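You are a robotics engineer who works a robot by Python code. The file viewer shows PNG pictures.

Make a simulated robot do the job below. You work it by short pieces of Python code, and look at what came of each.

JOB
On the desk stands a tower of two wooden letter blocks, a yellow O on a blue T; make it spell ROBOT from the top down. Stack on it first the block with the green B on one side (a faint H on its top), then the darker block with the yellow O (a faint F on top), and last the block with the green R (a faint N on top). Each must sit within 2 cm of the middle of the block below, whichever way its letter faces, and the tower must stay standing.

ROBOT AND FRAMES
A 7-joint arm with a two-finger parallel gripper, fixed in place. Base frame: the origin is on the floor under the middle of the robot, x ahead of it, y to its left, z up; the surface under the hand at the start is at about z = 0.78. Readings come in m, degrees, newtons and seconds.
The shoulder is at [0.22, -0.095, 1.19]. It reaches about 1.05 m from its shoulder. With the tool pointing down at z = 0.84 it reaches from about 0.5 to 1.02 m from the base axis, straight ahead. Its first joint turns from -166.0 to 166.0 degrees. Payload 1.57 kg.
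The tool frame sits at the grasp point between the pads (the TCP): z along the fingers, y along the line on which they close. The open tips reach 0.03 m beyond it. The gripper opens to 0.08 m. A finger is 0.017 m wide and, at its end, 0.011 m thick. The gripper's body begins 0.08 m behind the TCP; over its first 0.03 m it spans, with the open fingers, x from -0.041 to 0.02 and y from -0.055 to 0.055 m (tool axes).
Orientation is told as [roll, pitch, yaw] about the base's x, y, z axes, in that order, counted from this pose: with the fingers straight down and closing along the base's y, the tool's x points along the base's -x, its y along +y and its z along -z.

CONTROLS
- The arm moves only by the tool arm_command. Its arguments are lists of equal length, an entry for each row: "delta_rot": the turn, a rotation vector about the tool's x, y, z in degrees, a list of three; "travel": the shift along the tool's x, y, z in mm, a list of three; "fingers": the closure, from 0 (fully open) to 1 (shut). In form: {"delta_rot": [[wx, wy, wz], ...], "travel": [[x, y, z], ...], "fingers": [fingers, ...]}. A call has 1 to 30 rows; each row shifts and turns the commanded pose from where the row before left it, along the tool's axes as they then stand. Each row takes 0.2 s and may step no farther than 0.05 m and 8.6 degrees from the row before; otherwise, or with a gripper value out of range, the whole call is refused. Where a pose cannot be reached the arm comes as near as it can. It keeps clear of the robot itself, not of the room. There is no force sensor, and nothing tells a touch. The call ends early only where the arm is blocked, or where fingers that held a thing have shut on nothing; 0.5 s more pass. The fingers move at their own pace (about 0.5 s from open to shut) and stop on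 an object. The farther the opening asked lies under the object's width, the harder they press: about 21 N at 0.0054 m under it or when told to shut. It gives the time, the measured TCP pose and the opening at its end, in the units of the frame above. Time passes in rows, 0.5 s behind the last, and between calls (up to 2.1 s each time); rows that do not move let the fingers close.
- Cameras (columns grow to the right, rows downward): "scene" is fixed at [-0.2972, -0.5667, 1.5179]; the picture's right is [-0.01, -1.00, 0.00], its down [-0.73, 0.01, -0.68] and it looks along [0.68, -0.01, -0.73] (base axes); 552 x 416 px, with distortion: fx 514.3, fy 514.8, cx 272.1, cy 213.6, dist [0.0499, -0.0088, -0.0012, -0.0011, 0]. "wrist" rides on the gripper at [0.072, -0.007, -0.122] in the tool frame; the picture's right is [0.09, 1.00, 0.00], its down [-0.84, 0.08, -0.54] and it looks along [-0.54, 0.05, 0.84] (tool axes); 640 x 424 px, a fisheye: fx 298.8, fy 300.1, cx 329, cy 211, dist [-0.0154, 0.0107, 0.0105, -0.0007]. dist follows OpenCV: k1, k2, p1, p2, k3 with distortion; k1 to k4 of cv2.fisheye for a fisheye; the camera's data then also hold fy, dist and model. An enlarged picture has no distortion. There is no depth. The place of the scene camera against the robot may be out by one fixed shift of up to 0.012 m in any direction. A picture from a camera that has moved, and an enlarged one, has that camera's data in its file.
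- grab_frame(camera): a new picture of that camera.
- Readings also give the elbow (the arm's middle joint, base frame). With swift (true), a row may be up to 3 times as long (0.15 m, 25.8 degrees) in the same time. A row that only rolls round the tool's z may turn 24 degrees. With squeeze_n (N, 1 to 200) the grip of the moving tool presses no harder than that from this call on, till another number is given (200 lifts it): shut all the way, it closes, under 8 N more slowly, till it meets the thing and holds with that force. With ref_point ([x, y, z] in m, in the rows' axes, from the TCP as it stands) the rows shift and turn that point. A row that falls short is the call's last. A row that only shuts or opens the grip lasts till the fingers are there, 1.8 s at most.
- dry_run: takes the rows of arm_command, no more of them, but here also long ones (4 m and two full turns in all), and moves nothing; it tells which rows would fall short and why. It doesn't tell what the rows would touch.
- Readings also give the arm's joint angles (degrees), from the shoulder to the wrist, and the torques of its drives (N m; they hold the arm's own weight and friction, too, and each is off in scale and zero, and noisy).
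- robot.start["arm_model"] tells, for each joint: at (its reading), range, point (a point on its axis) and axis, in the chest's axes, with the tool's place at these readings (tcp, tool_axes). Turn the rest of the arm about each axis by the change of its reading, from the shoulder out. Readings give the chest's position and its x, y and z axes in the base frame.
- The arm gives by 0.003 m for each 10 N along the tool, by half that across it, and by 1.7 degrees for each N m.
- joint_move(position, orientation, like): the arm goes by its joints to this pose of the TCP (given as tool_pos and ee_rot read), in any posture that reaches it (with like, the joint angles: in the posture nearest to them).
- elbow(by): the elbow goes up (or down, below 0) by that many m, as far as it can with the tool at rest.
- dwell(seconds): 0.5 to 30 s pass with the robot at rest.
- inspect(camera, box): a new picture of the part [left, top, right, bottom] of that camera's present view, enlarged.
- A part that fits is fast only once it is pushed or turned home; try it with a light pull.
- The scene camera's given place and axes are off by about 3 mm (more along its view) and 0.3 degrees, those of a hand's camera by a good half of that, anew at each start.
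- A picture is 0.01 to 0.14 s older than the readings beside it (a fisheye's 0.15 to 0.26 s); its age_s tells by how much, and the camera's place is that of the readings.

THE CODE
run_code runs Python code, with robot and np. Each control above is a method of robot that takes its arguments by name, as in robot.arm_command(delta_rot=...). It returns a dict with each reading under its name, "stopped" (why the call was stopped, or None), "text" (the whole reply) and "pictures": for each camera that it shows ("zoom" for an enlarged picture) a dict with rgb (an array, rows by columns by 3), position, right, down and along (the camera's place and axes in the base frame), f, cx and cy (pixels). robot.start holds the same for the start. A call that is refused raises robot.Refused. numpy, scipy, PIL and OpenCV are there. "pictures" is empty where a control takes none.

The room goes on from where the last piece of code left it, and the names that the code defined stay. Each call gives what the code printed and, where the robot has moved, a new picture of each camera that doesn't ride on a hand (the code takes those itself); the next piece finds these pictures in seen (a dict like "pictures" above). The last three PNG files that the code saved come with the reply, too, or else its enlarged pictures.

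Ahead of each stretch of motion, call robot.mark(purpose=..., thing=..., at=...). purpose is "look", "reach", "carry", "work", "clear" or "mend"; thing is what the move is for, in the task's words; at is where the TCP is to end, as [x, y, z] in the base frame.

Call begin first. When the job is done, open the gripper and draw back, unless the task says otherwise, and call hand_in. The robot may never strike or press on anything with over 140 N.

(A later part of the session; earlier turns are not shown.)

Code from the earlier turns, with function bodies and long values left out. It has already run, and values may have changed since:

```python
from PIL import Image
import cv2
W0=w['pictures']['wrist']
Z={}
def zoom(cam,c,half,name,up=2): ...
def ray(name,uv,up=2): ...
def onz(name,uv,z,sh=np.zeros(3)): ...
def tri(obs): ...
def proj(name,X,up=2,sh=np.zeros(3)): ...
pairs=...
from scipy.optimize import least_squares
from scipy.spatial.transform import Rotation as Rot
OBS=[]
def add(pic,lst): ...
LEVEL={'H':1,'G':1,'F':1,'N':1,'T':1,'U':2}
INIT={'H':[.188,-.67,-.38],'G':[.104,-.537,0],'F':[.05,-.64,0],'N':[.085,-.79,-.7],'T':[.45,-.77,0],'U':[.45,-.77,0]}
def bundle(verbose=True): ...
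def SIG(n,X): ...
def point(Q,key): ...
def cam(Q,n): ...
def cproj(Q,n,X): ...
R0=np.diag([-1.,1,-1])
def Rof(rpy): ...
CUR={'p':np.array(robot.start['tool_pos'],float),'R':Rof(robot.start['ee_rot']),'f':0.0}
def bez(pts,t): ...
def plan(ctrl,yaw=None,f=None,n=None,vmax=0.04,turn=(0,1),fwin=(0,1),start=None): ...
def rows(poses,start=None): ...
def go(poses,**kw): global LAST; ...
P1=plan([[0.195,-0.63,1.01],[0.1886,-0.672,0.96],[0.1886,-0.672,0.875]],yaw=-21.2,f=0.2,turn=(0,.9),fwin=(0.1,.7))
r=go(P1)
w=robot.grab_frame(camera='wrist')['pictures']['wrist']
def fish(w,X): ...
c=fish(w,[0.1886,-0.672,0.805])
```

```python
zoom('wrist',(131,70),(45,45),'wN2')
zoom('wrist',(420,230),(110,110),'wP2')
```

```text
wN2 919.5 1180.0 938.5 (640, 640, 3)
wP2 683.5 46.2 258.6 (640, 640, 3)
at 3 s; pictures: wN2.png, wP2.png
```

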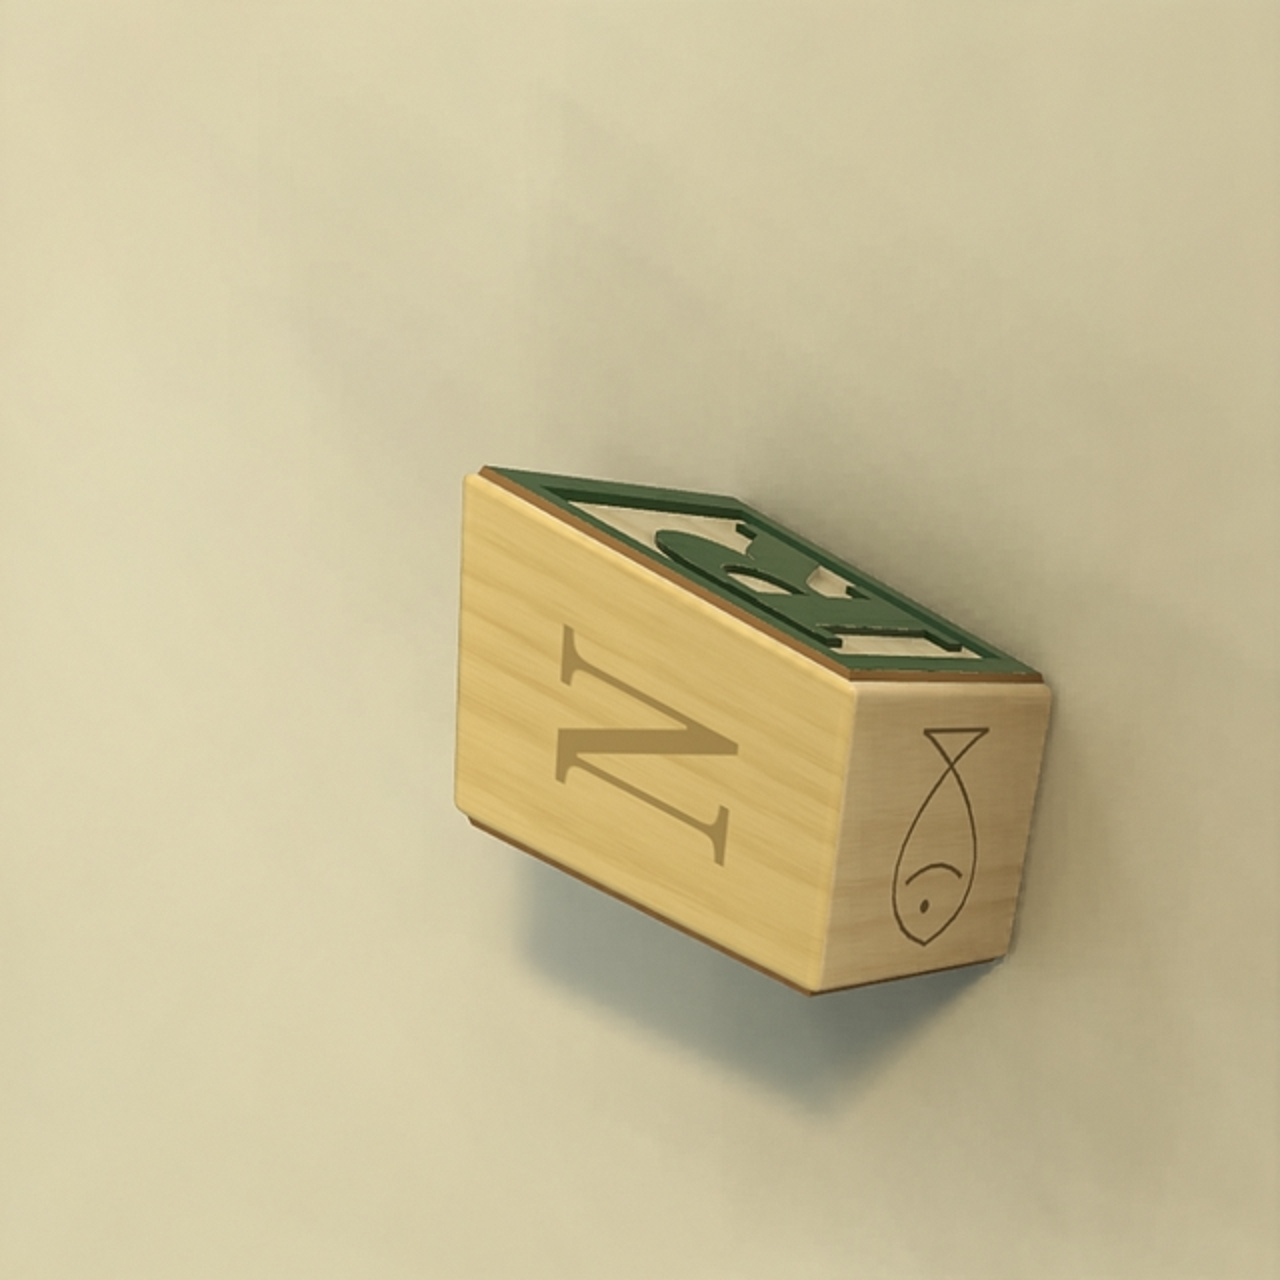

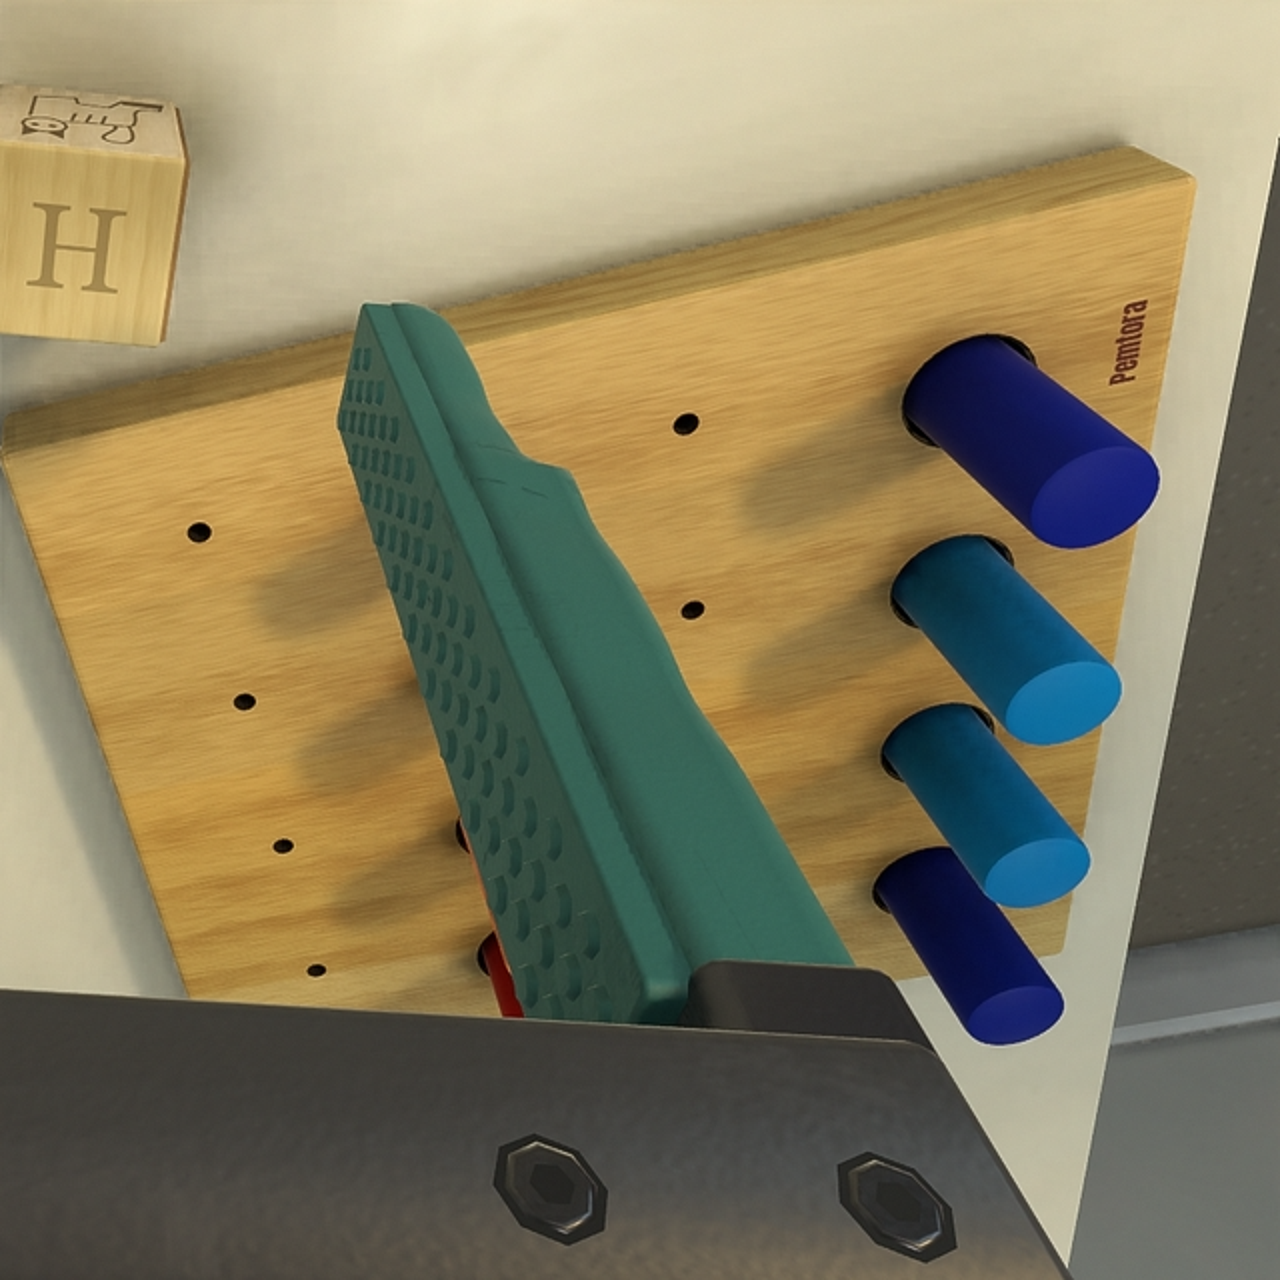

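```python
add('wH2',[(('H',0,0,0),(614,742)),(('H',1,1,0),(745,897)),(('H',1,-1,0),(458,872)),(('H',-1,-1,0),(474,575)),(('H',-1,1,0),(784,605)),(('H',-1,-1,1),(494,485)),(('H',-1,1,1),(768,512))])
add('wN2',[(('N',1,1,0),(819,990)),(('N',1,-1,0),(454,810)),(('N',-1,-1,0),(464,472)),(('N',-1,1,0),(855,686)),(('N',-1,1,1),(1052,686)),(('N',1,1,1),(1008,957))])
add('wP2',[(('hole','h1'),(199,532)),(('hole','h2'),(686,424)),(('hole','h3'),(693,609)),(('hole','h6'),(244,701)),(('hole','h7'),(283,846)),(('hole','h8'),(316,970)),(('free','p1'),(1094,497)),(('free','p2'),(1063,702)),(('free','p3'),(1036,872)),(('free','p4'),(1015,1015))])
add('sP',[(('hole','h6'),(816,465)),(('hole','h7'),(806,338)),(('hole','h8'),(796,218)),(('free','p1'),(267,488)),(('free','p2'),(272,353)),(('free','p3'),(277,226)),(('free','p4'),(282,107))])
add('wP',[(('free','p1'),(906,598)),(('free','p2'),(888,742)),(('free','p3'),(871,869)),(('free','p4'),(857,984))])
Q=bundle()
```

```text
ss [-0.0025 -0.0027  0.0096] +- [0.0018 0.002  0.0023]
sr [ 0.0021  0.006  -0.0025] +- [0.002  0.0024 0.002 ]
ws [-0.0007 -0.0018 -0.0014] +- [0.001  0.001  0.0013]
wr [-0.0017  0.0014 -0.001 ] +- [0.0017 0.0019 0.002 ]
zt [0.7823] +- [0.0016]
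a [0.0283] +- [0.0001]
h [0.0289] +- [0.0002]
zb [0.7981] +- [0.0016]
h1 [ 0.2497 -0.6705] +- [0.0011 0.0011]
h2 [ 0.2509 -0.5872] +- [0.001 0.001]
h3 [ 0.2907 -0.5877] +- [0.0011 0.0011]
h4 [ 0.3307 -0.5883] +- [0.0012 0.0012]
h5 [ 0.3708 -0.589 ] +- [0.0013 0.0013]
bc [ 0.2256 -0.699 ] +- [0.001  0.0011]
peg [ 0.255  -0.6245  0.8325] +- [0.0012 0.0011 0.002 ]
H [ 0.1883 -0.6749 -0.3701] +- [0.0009 0.001  0.0044]
G [ 0.1035 -0.5418  0.0083] +- [0.0008 0.0008 0.0052]
F [ 0.0449 -0.6412  0.0021] +- [0.0007 0.0008 0.007 ]
N [ 0.0811 -0.7963 -0.8089] +- [0.0009 0.0011 0.0049]
U [ 0.4269 -0.763   0.0204] +- [0.0015 0.0014 0.0079]
T [ 0.4258 -0.762   0.0119] +- [0.0015 0.0015 0.0149]
h6 [ 0.2897 -0.6711] +- [0.0012 0.0011]
h7 [ 0.3298 -0.6717] +- [0.0013 0.0012]
h8 [ 0.3697 -0.6723] +- [0.0014 0.0013]
p1 [ 0.2566 -0.5422  0.8319] +- [0.0011 0.0011 0.0016]
p2 [ 0.2969 -0.5425  0.8316] +- [0.0012 0.0011 0.0016]
p3 [ 0.3372 -0.5431  0.8313] +- [0.0013 0.0012 0.0016]
p4 [ 0.3773 -0.5436  0.8312] +- [0.0014 0.0013 0.0017]
rms 0.872127450821347 max 2.8639480030953677
at 3 s; pictures: none, as the robot has not moved
```

```python
def cray(Q,n,uv):
    p=Z[n]; o,R=cam(Q,n); u=(uv[0]+.5)/2-.5; v=(uv[1]+.5)/2-.5
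    d=R@np.array([(u-p['cx'])/p['f'],(v-p['cy'])/p['f'],1]); return o,d/np.linalg.norm(d)
def conz(Q,n,uv,z):
    o,d=cray(Q,n,uv); return o+d*(z-o[2])/d[2]
tp=np.array(r['tool_pos']); Rt=Rof(r['ee_rot'])
for uv in [(197,753),(1063,829),(203,940),(1023,1022)]:
    print(Rt.T@(conz(Q,'wH2',uv,tp[2]-0.03)-tp), Rt.T@(onz('wH2',uv,tp[2]-0.03)-tp))
print(Rt.T@(np.r_[Q['H'][:2],.80]-tp))
print(Rt.T@(Z['wH2']['position']-tp))
g=robot.grab_frame(camera='wrist'); print(g['text'])
```

```text
[ 0.0082 -0.0363  0.03  ] [ 0.0065 -0.0355  0.03  ]
[0.0082 0.0303 0.03  ] [0.0064 0.0309 0.03  ]
[-0.0076 -0.036   0.03  ] [-0.0093 -0.0354  0.03  ]
[-0.0089  0.0305  0.03  ] [-0.0106  0.031   0.0299]
[-0.0018 -0.0039  0.0759]
[ 0.0709 -0.008  -0.1222]
taken
at 3 s; pictures: none, as the robot has not moved
```

```python
Rs=Rof(robot.start['ee_rot']); ps=np.array(robot.start['tool_pos'])
Rtc=Rs.T@np.c_[W0['right'],W0['down'],W0['along']]; ptc=Rs.T@(W0['position']-ps)
def toolpose(p):
    R=np.c_[p['right'],p['down'],p['along']]@Rtc.T
    return p['position']-R@ptc,R
def show(p):
    a,R=toolpose(p); print('tool at rest',a,Rot.from_matrix(R@R0).as_euler('xyz',degrees=True))
show(Z['wH2'])
robot.mark(purpose='reach',thing='block with the green B',at=[0.1888,-0.6737,0.820])
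P=plan([[0.1888,-0.6737,0.85],[0.1888,-0.6737,0.820]],n=5)
P.append(dict(P[-1],f=1.0))
r=go(P,squeeze_n=12)
zoom('wrist',(329,190),(80,80),'wH3'); show(Z['wH3'])
zoom('scene',(328,290),(48,36),'sH3')
```

```text
tool at rest [ 0.1894 -0.6731  0.8751] [  0.0682   0.1863 -21.299 ]
cmd [ 0.1888 -0.6737  0.82  ] | got [0.188, -0.6735, 0.8208] [0.1, 0.2, -21.2] w 0.0 stopped None t 7.6
  q [88.3, 58.0, -6.6, 99.1, 6.9, 27.4, -90.3] tau [-2.14, -30.08, -2.55, -2.93, 0.3, -0.65, 0.0]
wH3 1117.4 319.8 406.7 (640, 640, 3)
tool at rest [ 0.1894 -0.6733  0.8202] [  0.0897   0.0919 -21.3421]
sH3 2961.8 -45.4 -230.4 (417, 552, 3)
at 8 s; pictures: scene, wH3.png, sH3.png
```

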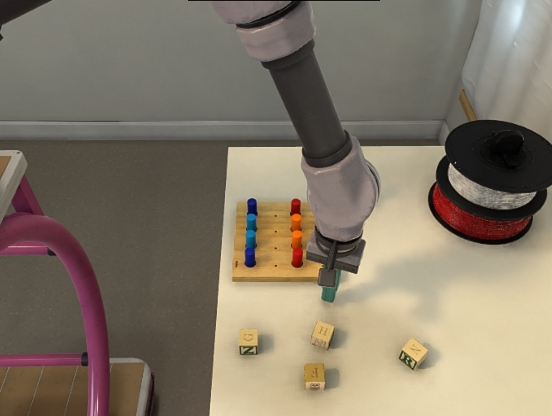

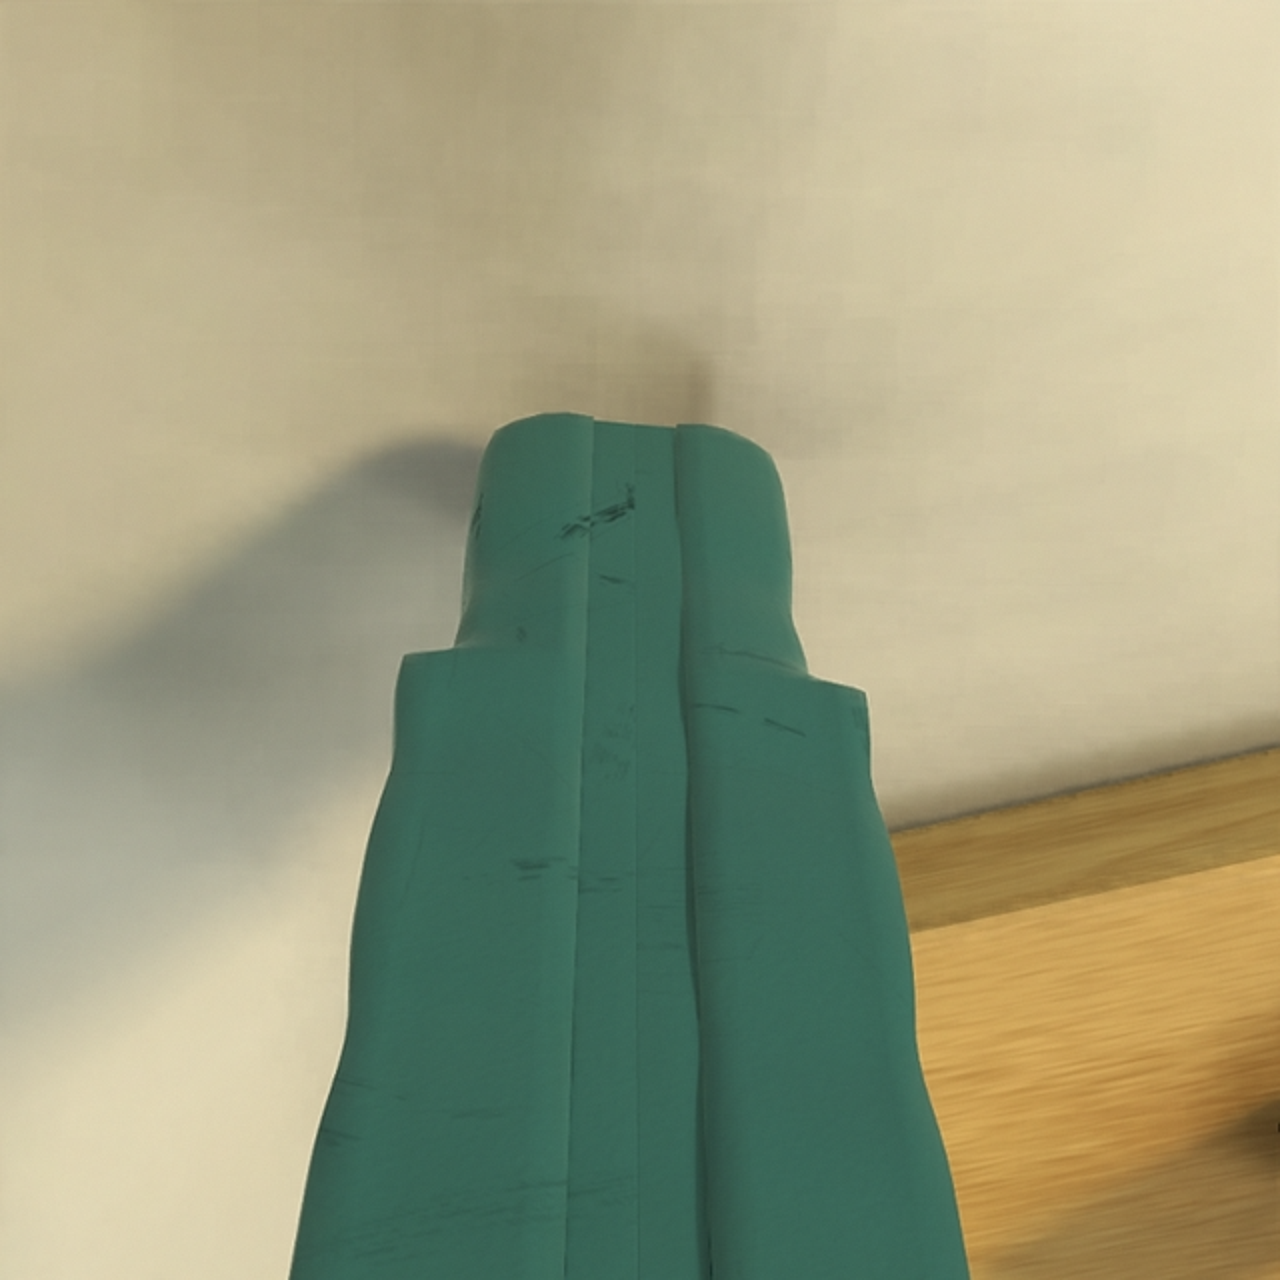

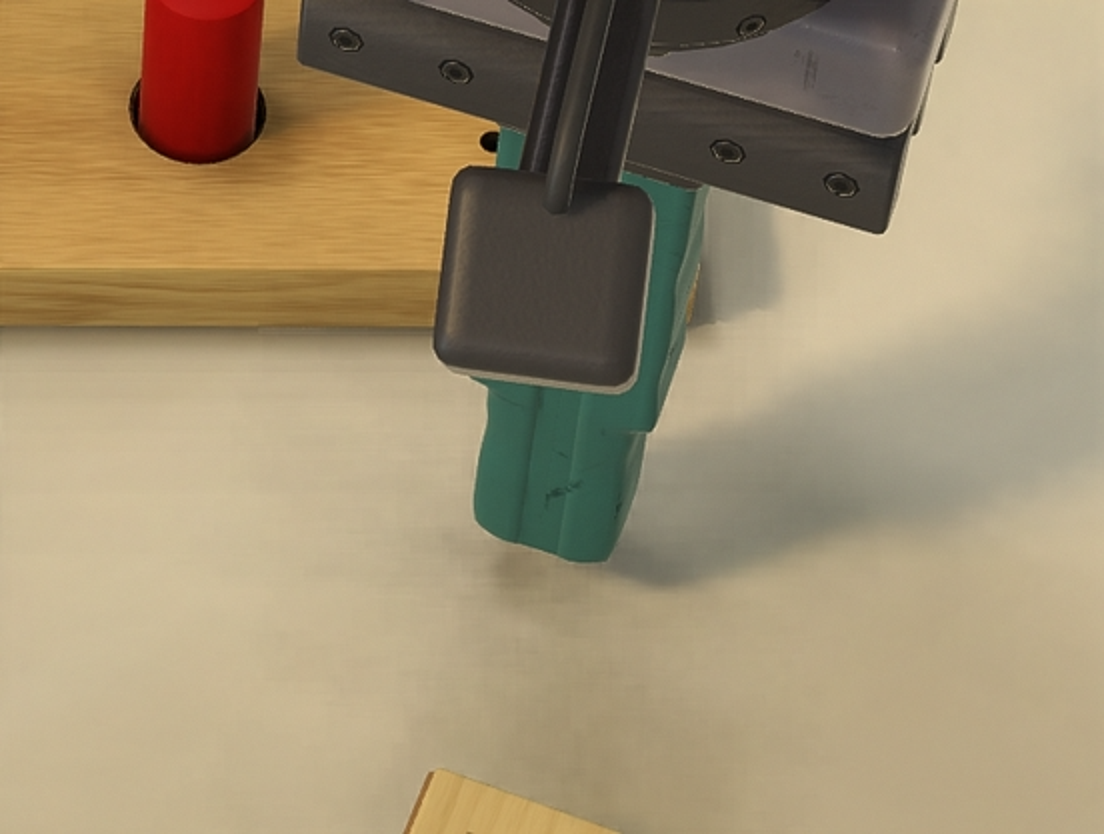

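```python
print(r['text'])
w=robot.grab_frame(camera='wrist')['pictures']['wrist']
Image.fromarray(w['rgb']).save('w.png')
zoom('scene',(322,334),(36,27),'sB')
zoom('scene',(330,345),(110,70),'sAll')
```

```text
t: 7.6
tool_pos: [0.188, -0.6735, 0.8208]
ee_rot: [0.1, 0.2, -21.2]
width: 0.0
joint angles: [88.3, 58.0, -6.6, 99.1, 6.9, 27.4, -90.3]
joint torques: [-2.14, -30.08, -2.55, -2.93, 0.3, -0.65, 0.0]
elbow: [0.2297, -0.4875, 1.3851]
joints allow a turn about the tool's z of: [320.0, -130.0]
chest position: [0.221, -0.0023, 1.1895]
chest axes: [[1.0, 0.0, -0.0006], [0.0, 1.0, 0.002], [0.0006, -0.002, 1.0]]
sB 3947.9 -106.6 -712.6 (417, 552, 3)
sAll 1295.0 130.9 -114.3 (417, 552, 3)
at 8 s; pictures: w.png, sB.png, sAll.png
```

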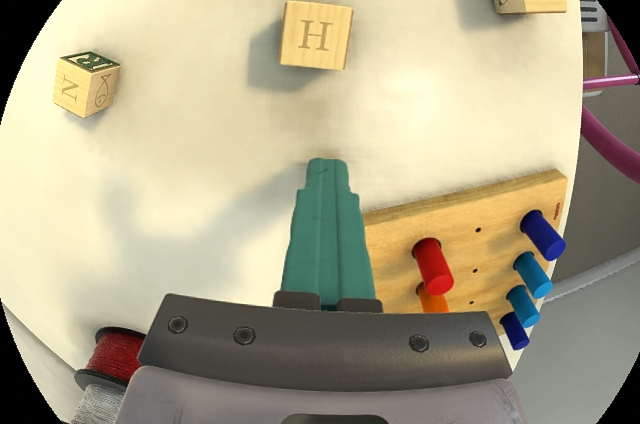

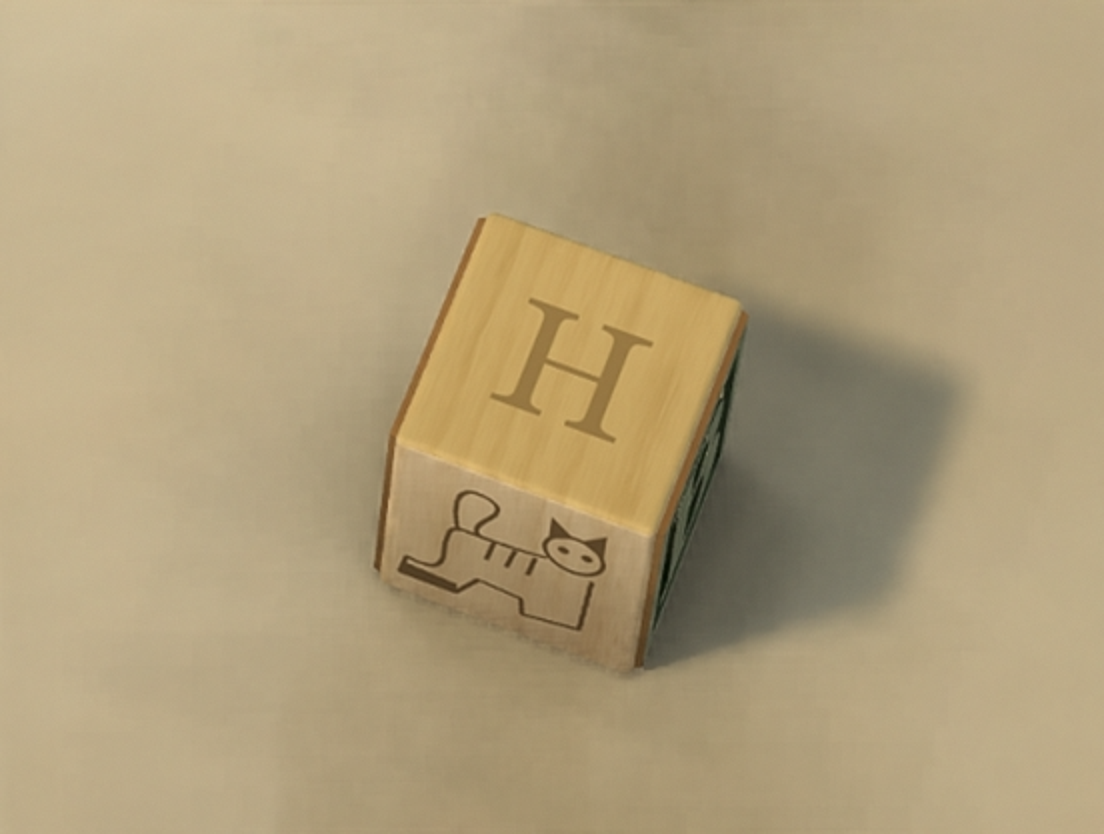

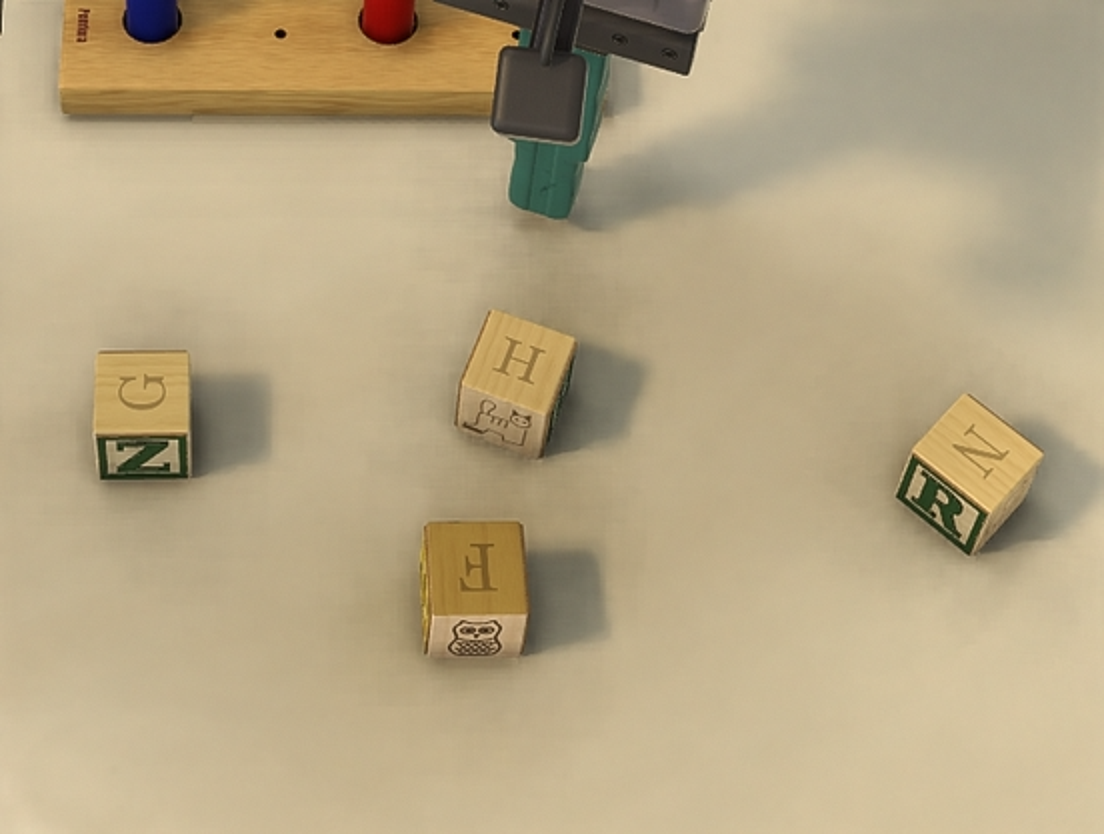

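```python
zoom('wrist',(316,50),(50,50),'wB')
zoom('wrist',(87,84),(50,50),'wN3')
zoom('wrist',(490,255),(90,90),'wP3')
```

```text
wB 1333.8 392.8 1158.3 (640, 640, 3)
wN3 348.6 747.4 747.4 (640, 640, 3)
wP3 647.3 -158.4 174.5 (640, 640, 3)
at 8 s; pictures: wB.png, wN3.png, wP3.png
```

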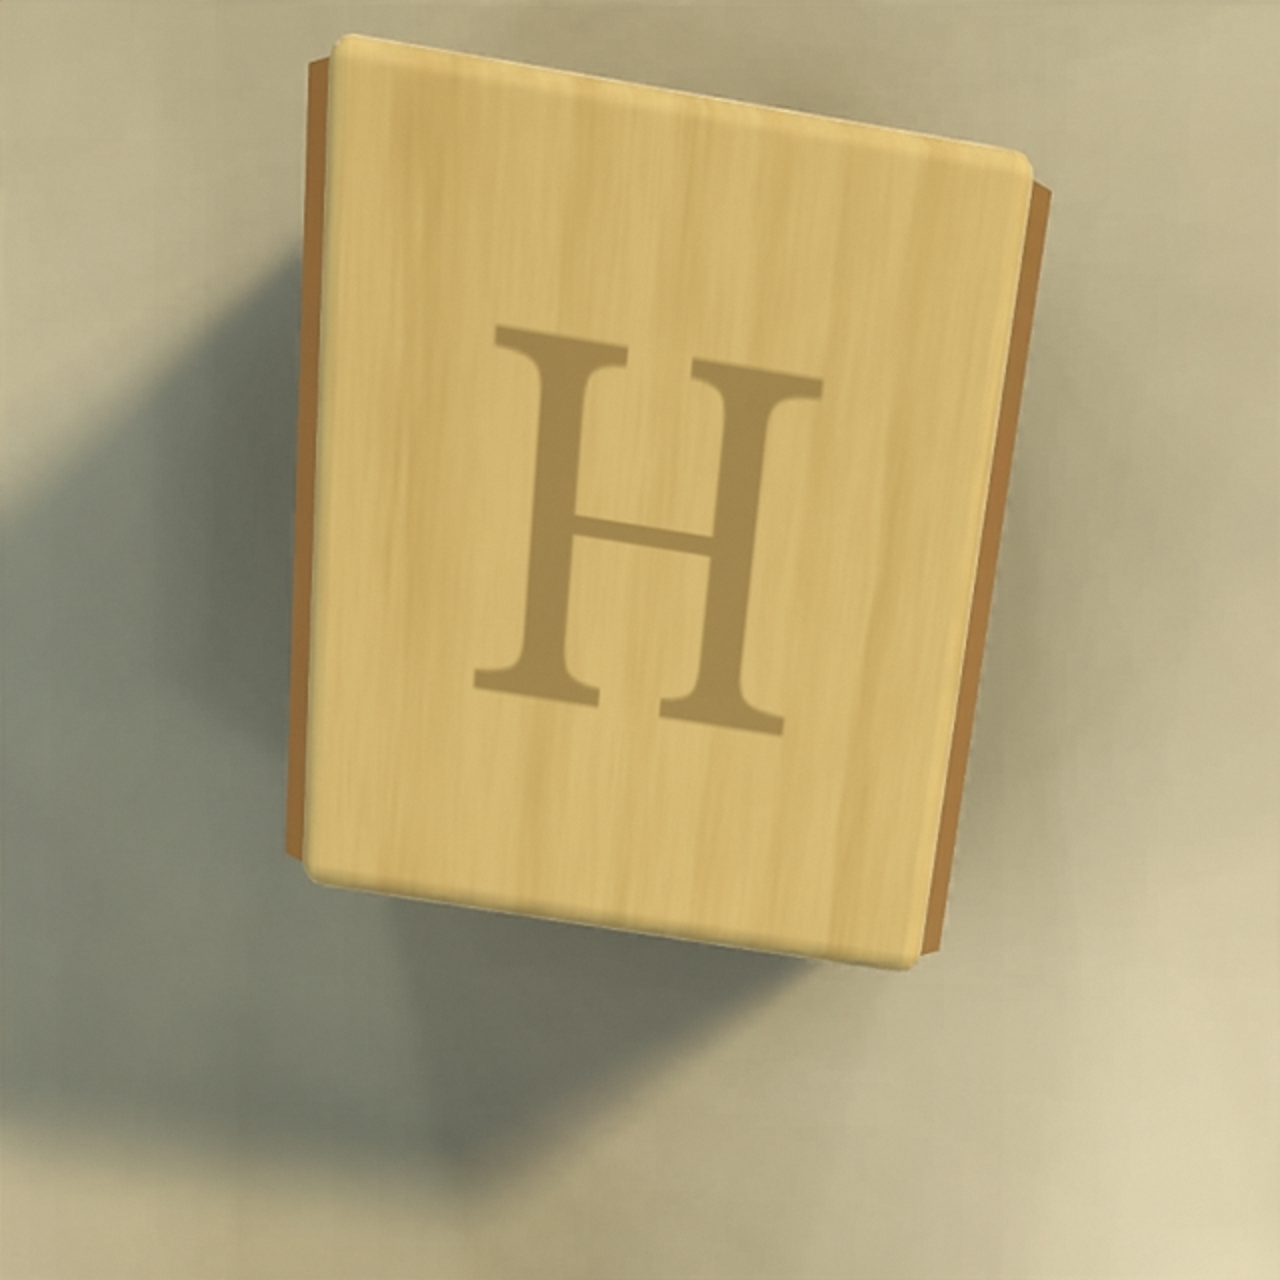

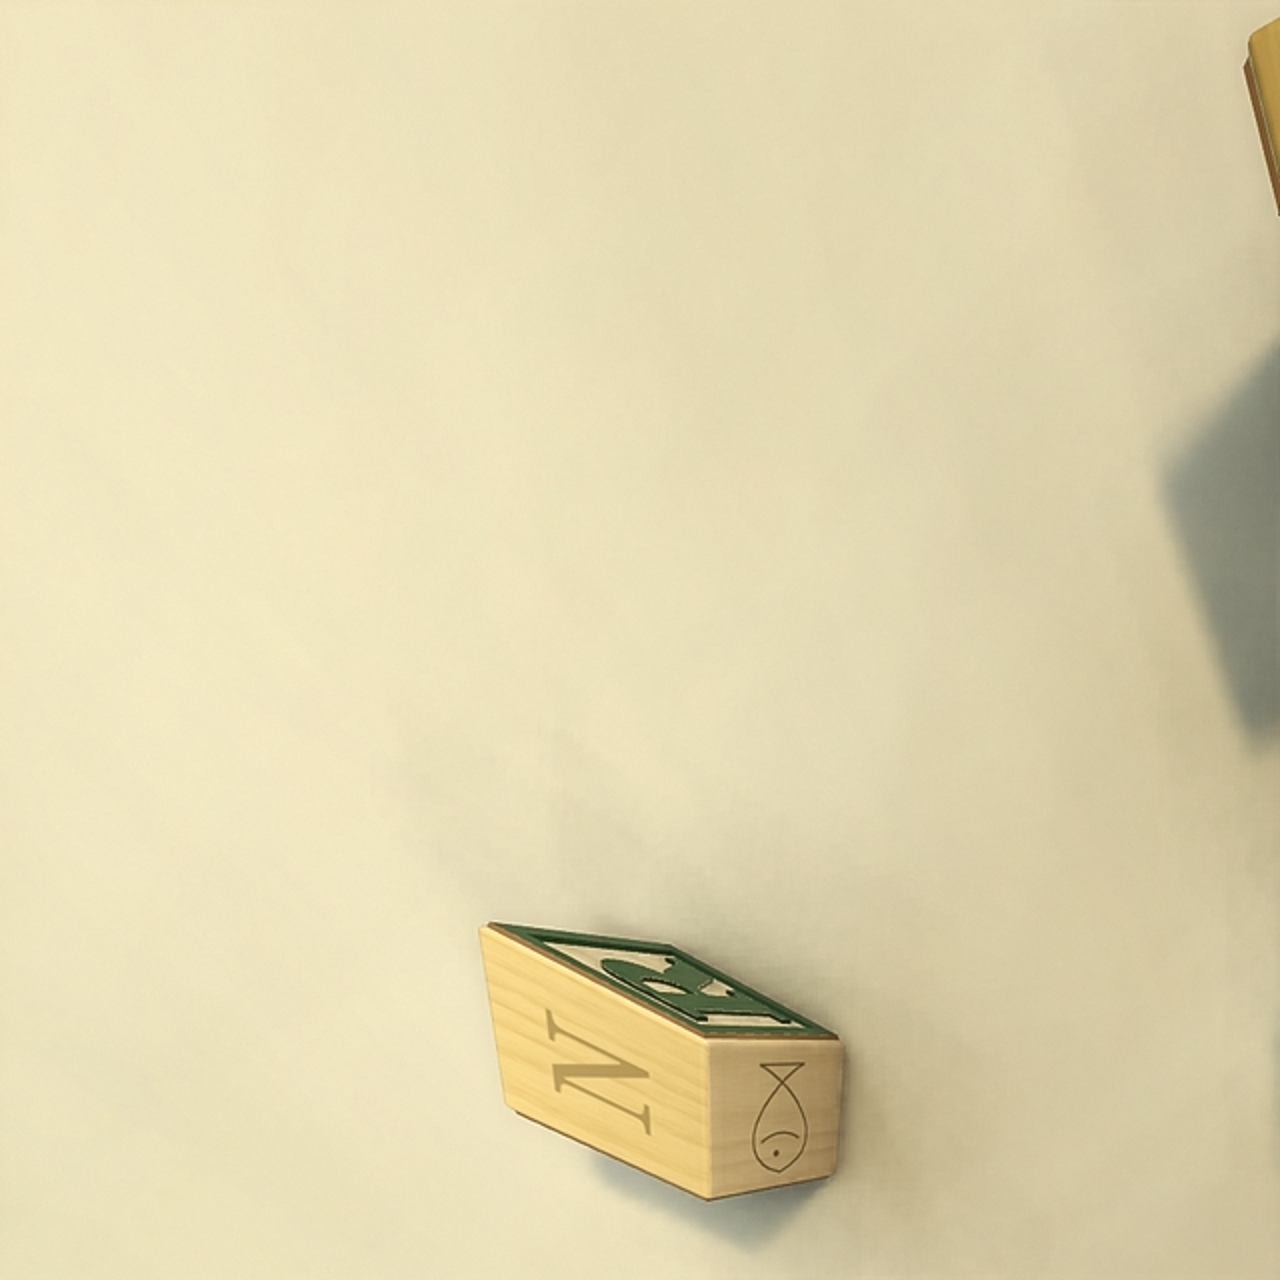

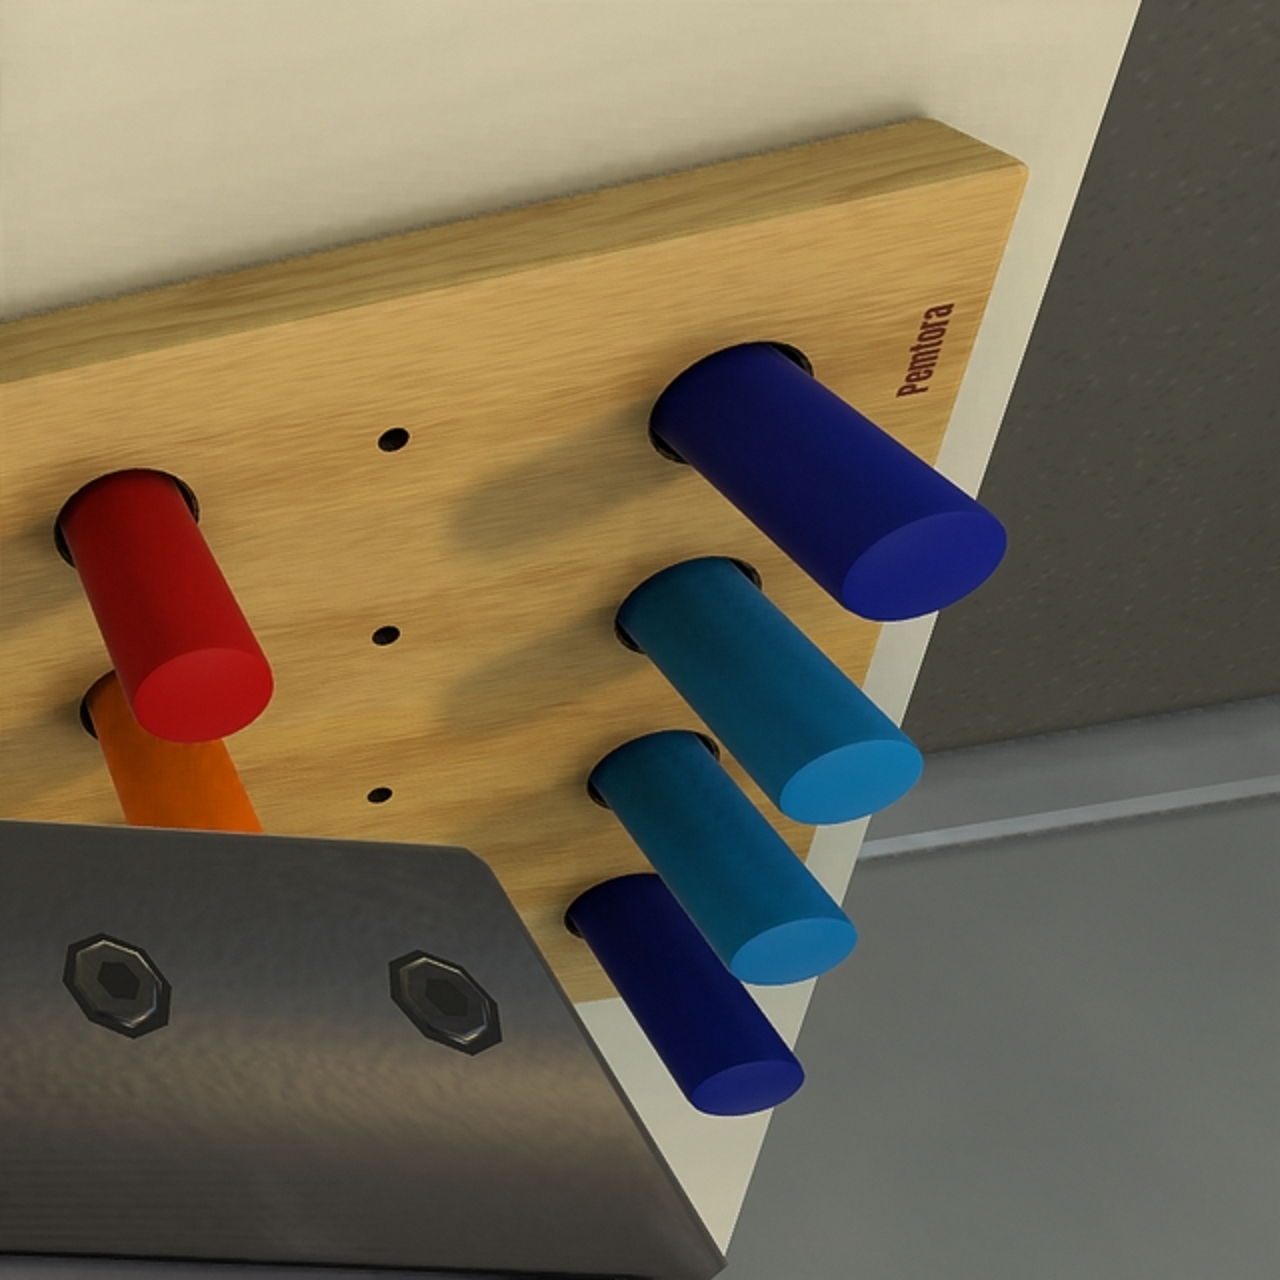

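```python
LEVEL['B']=1; INIT['B']=[.117,-.657,-.39]
add('sB',[(('B',0,0,0),(572,371)),(('B',1,1,0),(489,212)),(('B',1,-1,0),(742,301)),(('B',-1,-1,0),(655,537)),(('B',-1,1,0),(396,443)),(('B',-1,-1,1),(633,675)),(('B',-1,1,1),(380,582))])
add('wB',[(('B',0,0,0),(643,535)),(('B',1,1,0),(915,970)),(('B',1,-1,0),(305,881)),(('B',-1,-1,0),(334,35)),(('B',-1,1,0),(1032,155))])
add('wN3',[(('N',1,1,0),(710,1195)),(('N',1,-1,0),(507,1105)),(('N',-1,-1,0),(479,925)),(('N',-1,1,0),(707,1043)),(('N',-1,1,1),(846,1043)),(('N',1,1,1),(834,1174))])
add('wP3',[(('hole','h2'),(393,439)),(('hole','h3'),(386,635)),(('hole','h4'),(379,795)),(('free','peg'),(203,695)),(('free','p1'),(924,566)),(('free','p2'),(850,783)),(('free','p3'),(794,951)),(('free','p4'),(747,1088))])
REST={'wH':0,'wG':0,'wP':0,'wH2':1,'wN2':1,'wP2':1,'wH3':2,'wB':2,'wN3':2,'wP3':2}
TOOLOBS=[('wH3',(637,425),(0.0078,0,0.03),'wH3'),('sH3',(538,551),(0.0078,0,0.03),'wH3'),
 ('wH2',(197,753),(0.0078,-0.033,0.03),'wH2'),('wH2',(1063,829),(0.0078,0.033,0.03),'wH2'),('wH2',(203,940),(-0.0078,-0.033,0.03),'wH2'),('wH2',(1023,1022),(-0.0078,0.033,0.03),'wH2')]
def tpose(Q,n):
    a,R=toolpose(Z[n]); e=Q.get('e%d'%REST.get(n,-1),np.zeros(6))
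    return a+e[:3],Rot.from_rotvec(e[3:]).as_matrix()@R
def cam(Q,n):
    p=Z[n]
    if n[0]=='s':
        R=np.c_[p['right'],p['down'],p['along']]
        return p['position']+Q['ss'],R@Rot.from_rotvec(Q['sr']).as_matrix()
    a,Rt=tpose(Q,n); R=Rt@Rtc
    return a+Rt@ptc+R@Q['ws'],R@Rot.from_rotvec(Q['wr']).as_matrix()
def bundle(verbose=True,only=None):
    P={'ss':np.zeros(3),'sr':np.zeros(3),'ws':np.zeros(3),'wr':np.zeros(3),'zt':np.array([.78]),'a':np.array([.029]),'h':np.array([.029]),'zb':np.array([.795])}
    for i in set(REST.values()): P['e%d'%i]=np.zeros(6)
    for n,uv,key in OBS:
        if key[0]=='hole': P.setdefault(key[1],onz(n,uv,.795)[:2])
        elif key[0]=='free': P.setdefault(key[1],onz(n,uv,.82))
        else: P.setdefault(key[0],np.array(INIT[key[0]],float))
    ks=list(P); idx=np.cumsum([0]+[len(P[k]) for k in ks])
    def un(x): return {k:x[idx[i]:idx[i+1]] for i,k in enumerate(ks)}
    def res(x):
        Q=un(x); r=[]; C={}
        def pr(n,X):
            if n not in C: C[n]=cam(Q,n)
            p=Z[n]; o,R=C[n]; d=R.T@(X-o)
            return np.array([(p['cx']+p['f']*d[0]/d[2]+.5)*2-.5,(p['cy']+p['f']*d[1]/d[2]+.5)*2-.5])
        for n,uv,key in OBS:
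            X=point(Q,key); r+=list((pr(n,X)-uv)/SIG(n,X))
        for n,uv,loc,pn in TOOLOBS:
            a,R=tpose(Q,pn); X=a+R@np.array(loc); r+=list((pr(n,X)-uv)/SIG(n,X)/2.5)
        r+=list(Q['ss']/0.007)+list(Q['sr']/np.radians(.25))+list(Q['ws']/0.0018)+list(Q['wr']/np.radians(.17))+[(Q['zt'][0]-.78)/.01,(Q['a'][0]-Q['h'][0])/.001]
        for i in set(REST.values()): r+=list(Q['e%d'%i]/np.r_[[.0006]*3,[np.radians(.1)]*3])
        return np.array(r)
    s=least_squares(res,np.concatenate([P[k] for k in ks]),x_scale=0.001)
    Q=un(s.x); sd=un(np.sqrt(np.diag(np.linalg.inv(s.jac.T@s.jac))))
    if verbose:
        for k in ks:
            if k[0] in 'hpb' and k!='h': continue
            print(k,Q[k],'+-',sd[k])
        print('rms',np.sqrt(np.mean(s.fun**2)), 'max',np.abs(s.fun).max())
    return Q
Q=bundle()
print(tpose(Q,'wH2')[0],tpose(Q,'wH3')[0],np.degrees(Q['B'][2]))
```

```text
ss [-0.0021 -0.0026  0.0103] +- [0.0021 0.0019 0.0024]
sr [ 0.0025  0.0047 -0.0014] +- [0.0021 0.0022 0.002 ]
ws [ 0.     -0.0004 -0.0003] +- [0.0004 0.0004 0.0012]
wr [-0.0021  0.0029 -0.0004] +- [0.0018 0.0018 0.0021]
zt [0.7805] +- [0.0015]
a [0.0284] +- [0.0001]
h [0.0291] +- [0.0002]
zb [0.797] +- [0.0015]
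e0 [ 0.0003 -0.0001 -0.0002  0.0004 -0.0005 -0.0011] +- [0.0005 0.0005 0.0005 0.0015 0.0015 0.0012]
e1 [-0.0001  0.0006 -0.0006  0.0004 -0.0002  0.0006] +- [0.0004 0.0004 0.0004 0.0014 0.0014 0.0011]
e2 [-0.0004 -0.0004  0.001  -0.     -0.0001  0.001 ] +- [0.0004 0.0004 0.0005 0.0014 0.0014 0.0011]
H [ 0.1906 -0.6739 -0.371 ] +- [0.0008 0.0005 0.0044]
G [ 0.1056 -0.5403  0.0077] +- [0.0007 0.0006 0.0052]
F [ 0.0468 -0.64    0.0014] +- [0.0007 0.0006 0.007 ]
N [ 0.083  -0.7956 -0.8146] +- [0.0008 0.0009 0.0042]
U [ 0.43   -0.7623  0.0195] +- [0.0015 0.0009 0.0078]
T [ 0.4289 -0.7613  0.0104] +- [0.0015 0.001  0.0149]
B [ 0.1154 -0.658  -0.4036] +- [0.0007 0.0005 0.0053]
rms 0.905478662153169 max 3.222854220331099
[ 0.1893 -0.6724  0.8745] [ 0.1891 -0.6738  0.8212] -23.126473807364107
at 8 s; pictures: none, as the robot has not moved
```

```python
gB=[0.1152,-0.658,0.819]
robot.mark(purpose='mend',thing='block with the green B',at=gB)
P=plan([[0.183,-0.673,0.868],[0.1152,-0.658,0.892],gB],yaw=-23.1,f=0.2,n=10,fwin=(0,0.1))
r=go(P)
zoom('wrist',(329,190),(100,100),'wB4'); show(Z['wB4'])
```

```text
cmd [ 0.1152 -0.658   0.819 ] | got [0.1152, -0.6565, 0.8206] [0.1, 0.3, -23.3] w 0.0632 stopped None t 9.9
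  q [95.8, 57.6, -6.6, 100.6, 7.5, 26.0, -95.7] tau [-1.89, -30.14, -2.34, -3.24, 0.32, -0.67, 0.0]
wB4 864.0 319.8 391.2 (640, 640, 3)
tool at rest [ 0.1156 -0.6571  0.8198] [ -0.0599   0.2098 -23.3133]
at 10 s; pictures: scene, wB4.png
```

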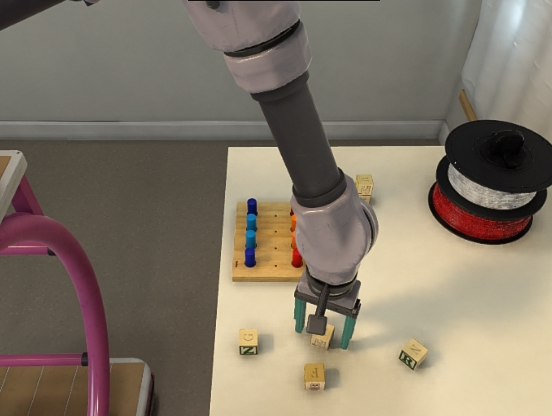

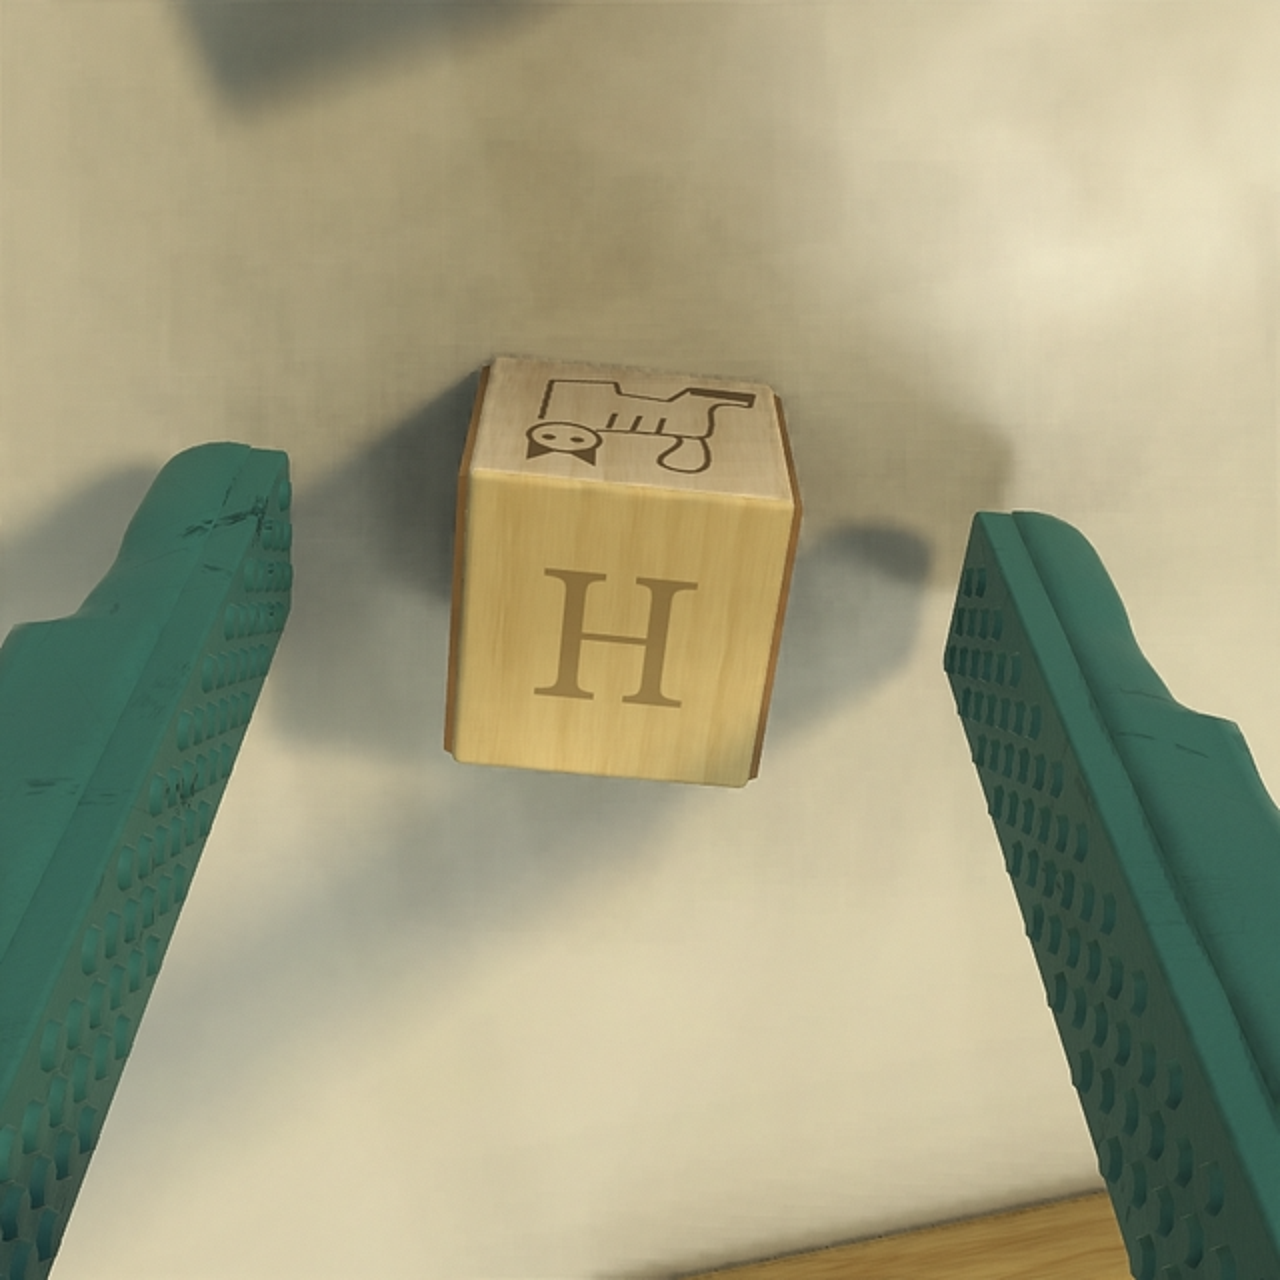

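```python
REST['wB4']=3
add('wB4',[(('B',0,0,0),(615,638)),(('B',1,1,0),(747,787)),(('B',1,-1,0),(454,761)),(('B',-1,-1,0),(470,469)),(('B',-1,1,0),(793,501)),(('B',-1,-1,1),(493,355)),(('B',-1,1,1),(772,384))])
r=go([dict(CUR,f=1.0)])
zoom('wrist',(329,190),(100,100),'wB5'); show(Z['wB5'])
Q=bundle()
```

```text
cmd [ 0.1152 -0.658   0.819 ] | got [0.1158, -0.6578, 0.8208] [0.1, 0.0, -23.2] w 0.0292 stopped None t 12.3
  q [96.0, 57.7, -6.3, 100.4, 7.4, 26.3, -95.8] tau [-1.94, -30.27, -2.79, -3.02, 0.18, -0.47, 0.0]
wB5 864.0 319.8 391.2 (640, 640, 3)
tool at rest [ 0.1158 -0.659   0.8193] [  0.2235   0.0097 -23.2582]
ss [-0.0042 -0.0024  0.0121] +- [0.0019 0.0019 0.0023]
sr [ 0.0026  0.0046 -0.0009] +- [0.002  0.0022 0.002 ]
ws [-0.     -0.0003 -0.0004] +- [0.0004 0.0004 0.0012]
wr [-0.0019  0.0032 -0.0001] +- [0.0018 0.0018 0.002 ]
zt [0.7791] +- [0.0014]
a [0.0284] +- [0.0001]
h [0.0292] +- [0.0002]
zb [0.7959] +- [0.0014]
e0 [ 0.0003  0.     -0.0001  0.0006 -0.0005 -0.0014] +- [0.0005 0.0005 0.0005 0.0015 0.0015 0.0012]
e1 [-0.0004  0.0006 -0.001   0.0005 -0.0002  0.0004] +- [0.0003 0.0003 0.0004 0.0014 0.0014 0.0011]
e2 [-0.0006 -0.0004  0.0004  0.0001 -0.0002  0.0009] +- [0.0004 0.0003 0.0004 0.0014 0.0014 0.0011]
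e3 [ 0.0006 -0.0001  0.001  -0.0002  0.0001  0.0005] +- [0.0004 0.0004 0.0005 0.0017 0.0017 0.0017]
H [ 0.1906 -0.674  -0.3715] +- [0.0008 0.0005 0.0043]
G [ 0.1054 -0.5398  0.0072] +- [0.0007 0.0005 0.0052]
F [ 0.0462 -0.6399  0.0009] +- [0.0007 0.0005 0.0069]
N [ 0.0825 -0.7962 -0.8149] +- [0.0008 0.0008 0.0042]
U [ 0.431  -0.7628  0.019 ] +- [0.0015 0.0009 0.0078]
T [ 0.43   -0.7618  0.0095] +- [0.0015 0.0009 0.0149]
B [ 0.1151 -0.658  -0.4079] +- [0.0007 0.0005 0.0045]
rms 0.924536969344698 max 3.147106281864904
at 12 s; pictures: scene, wB5.png
```

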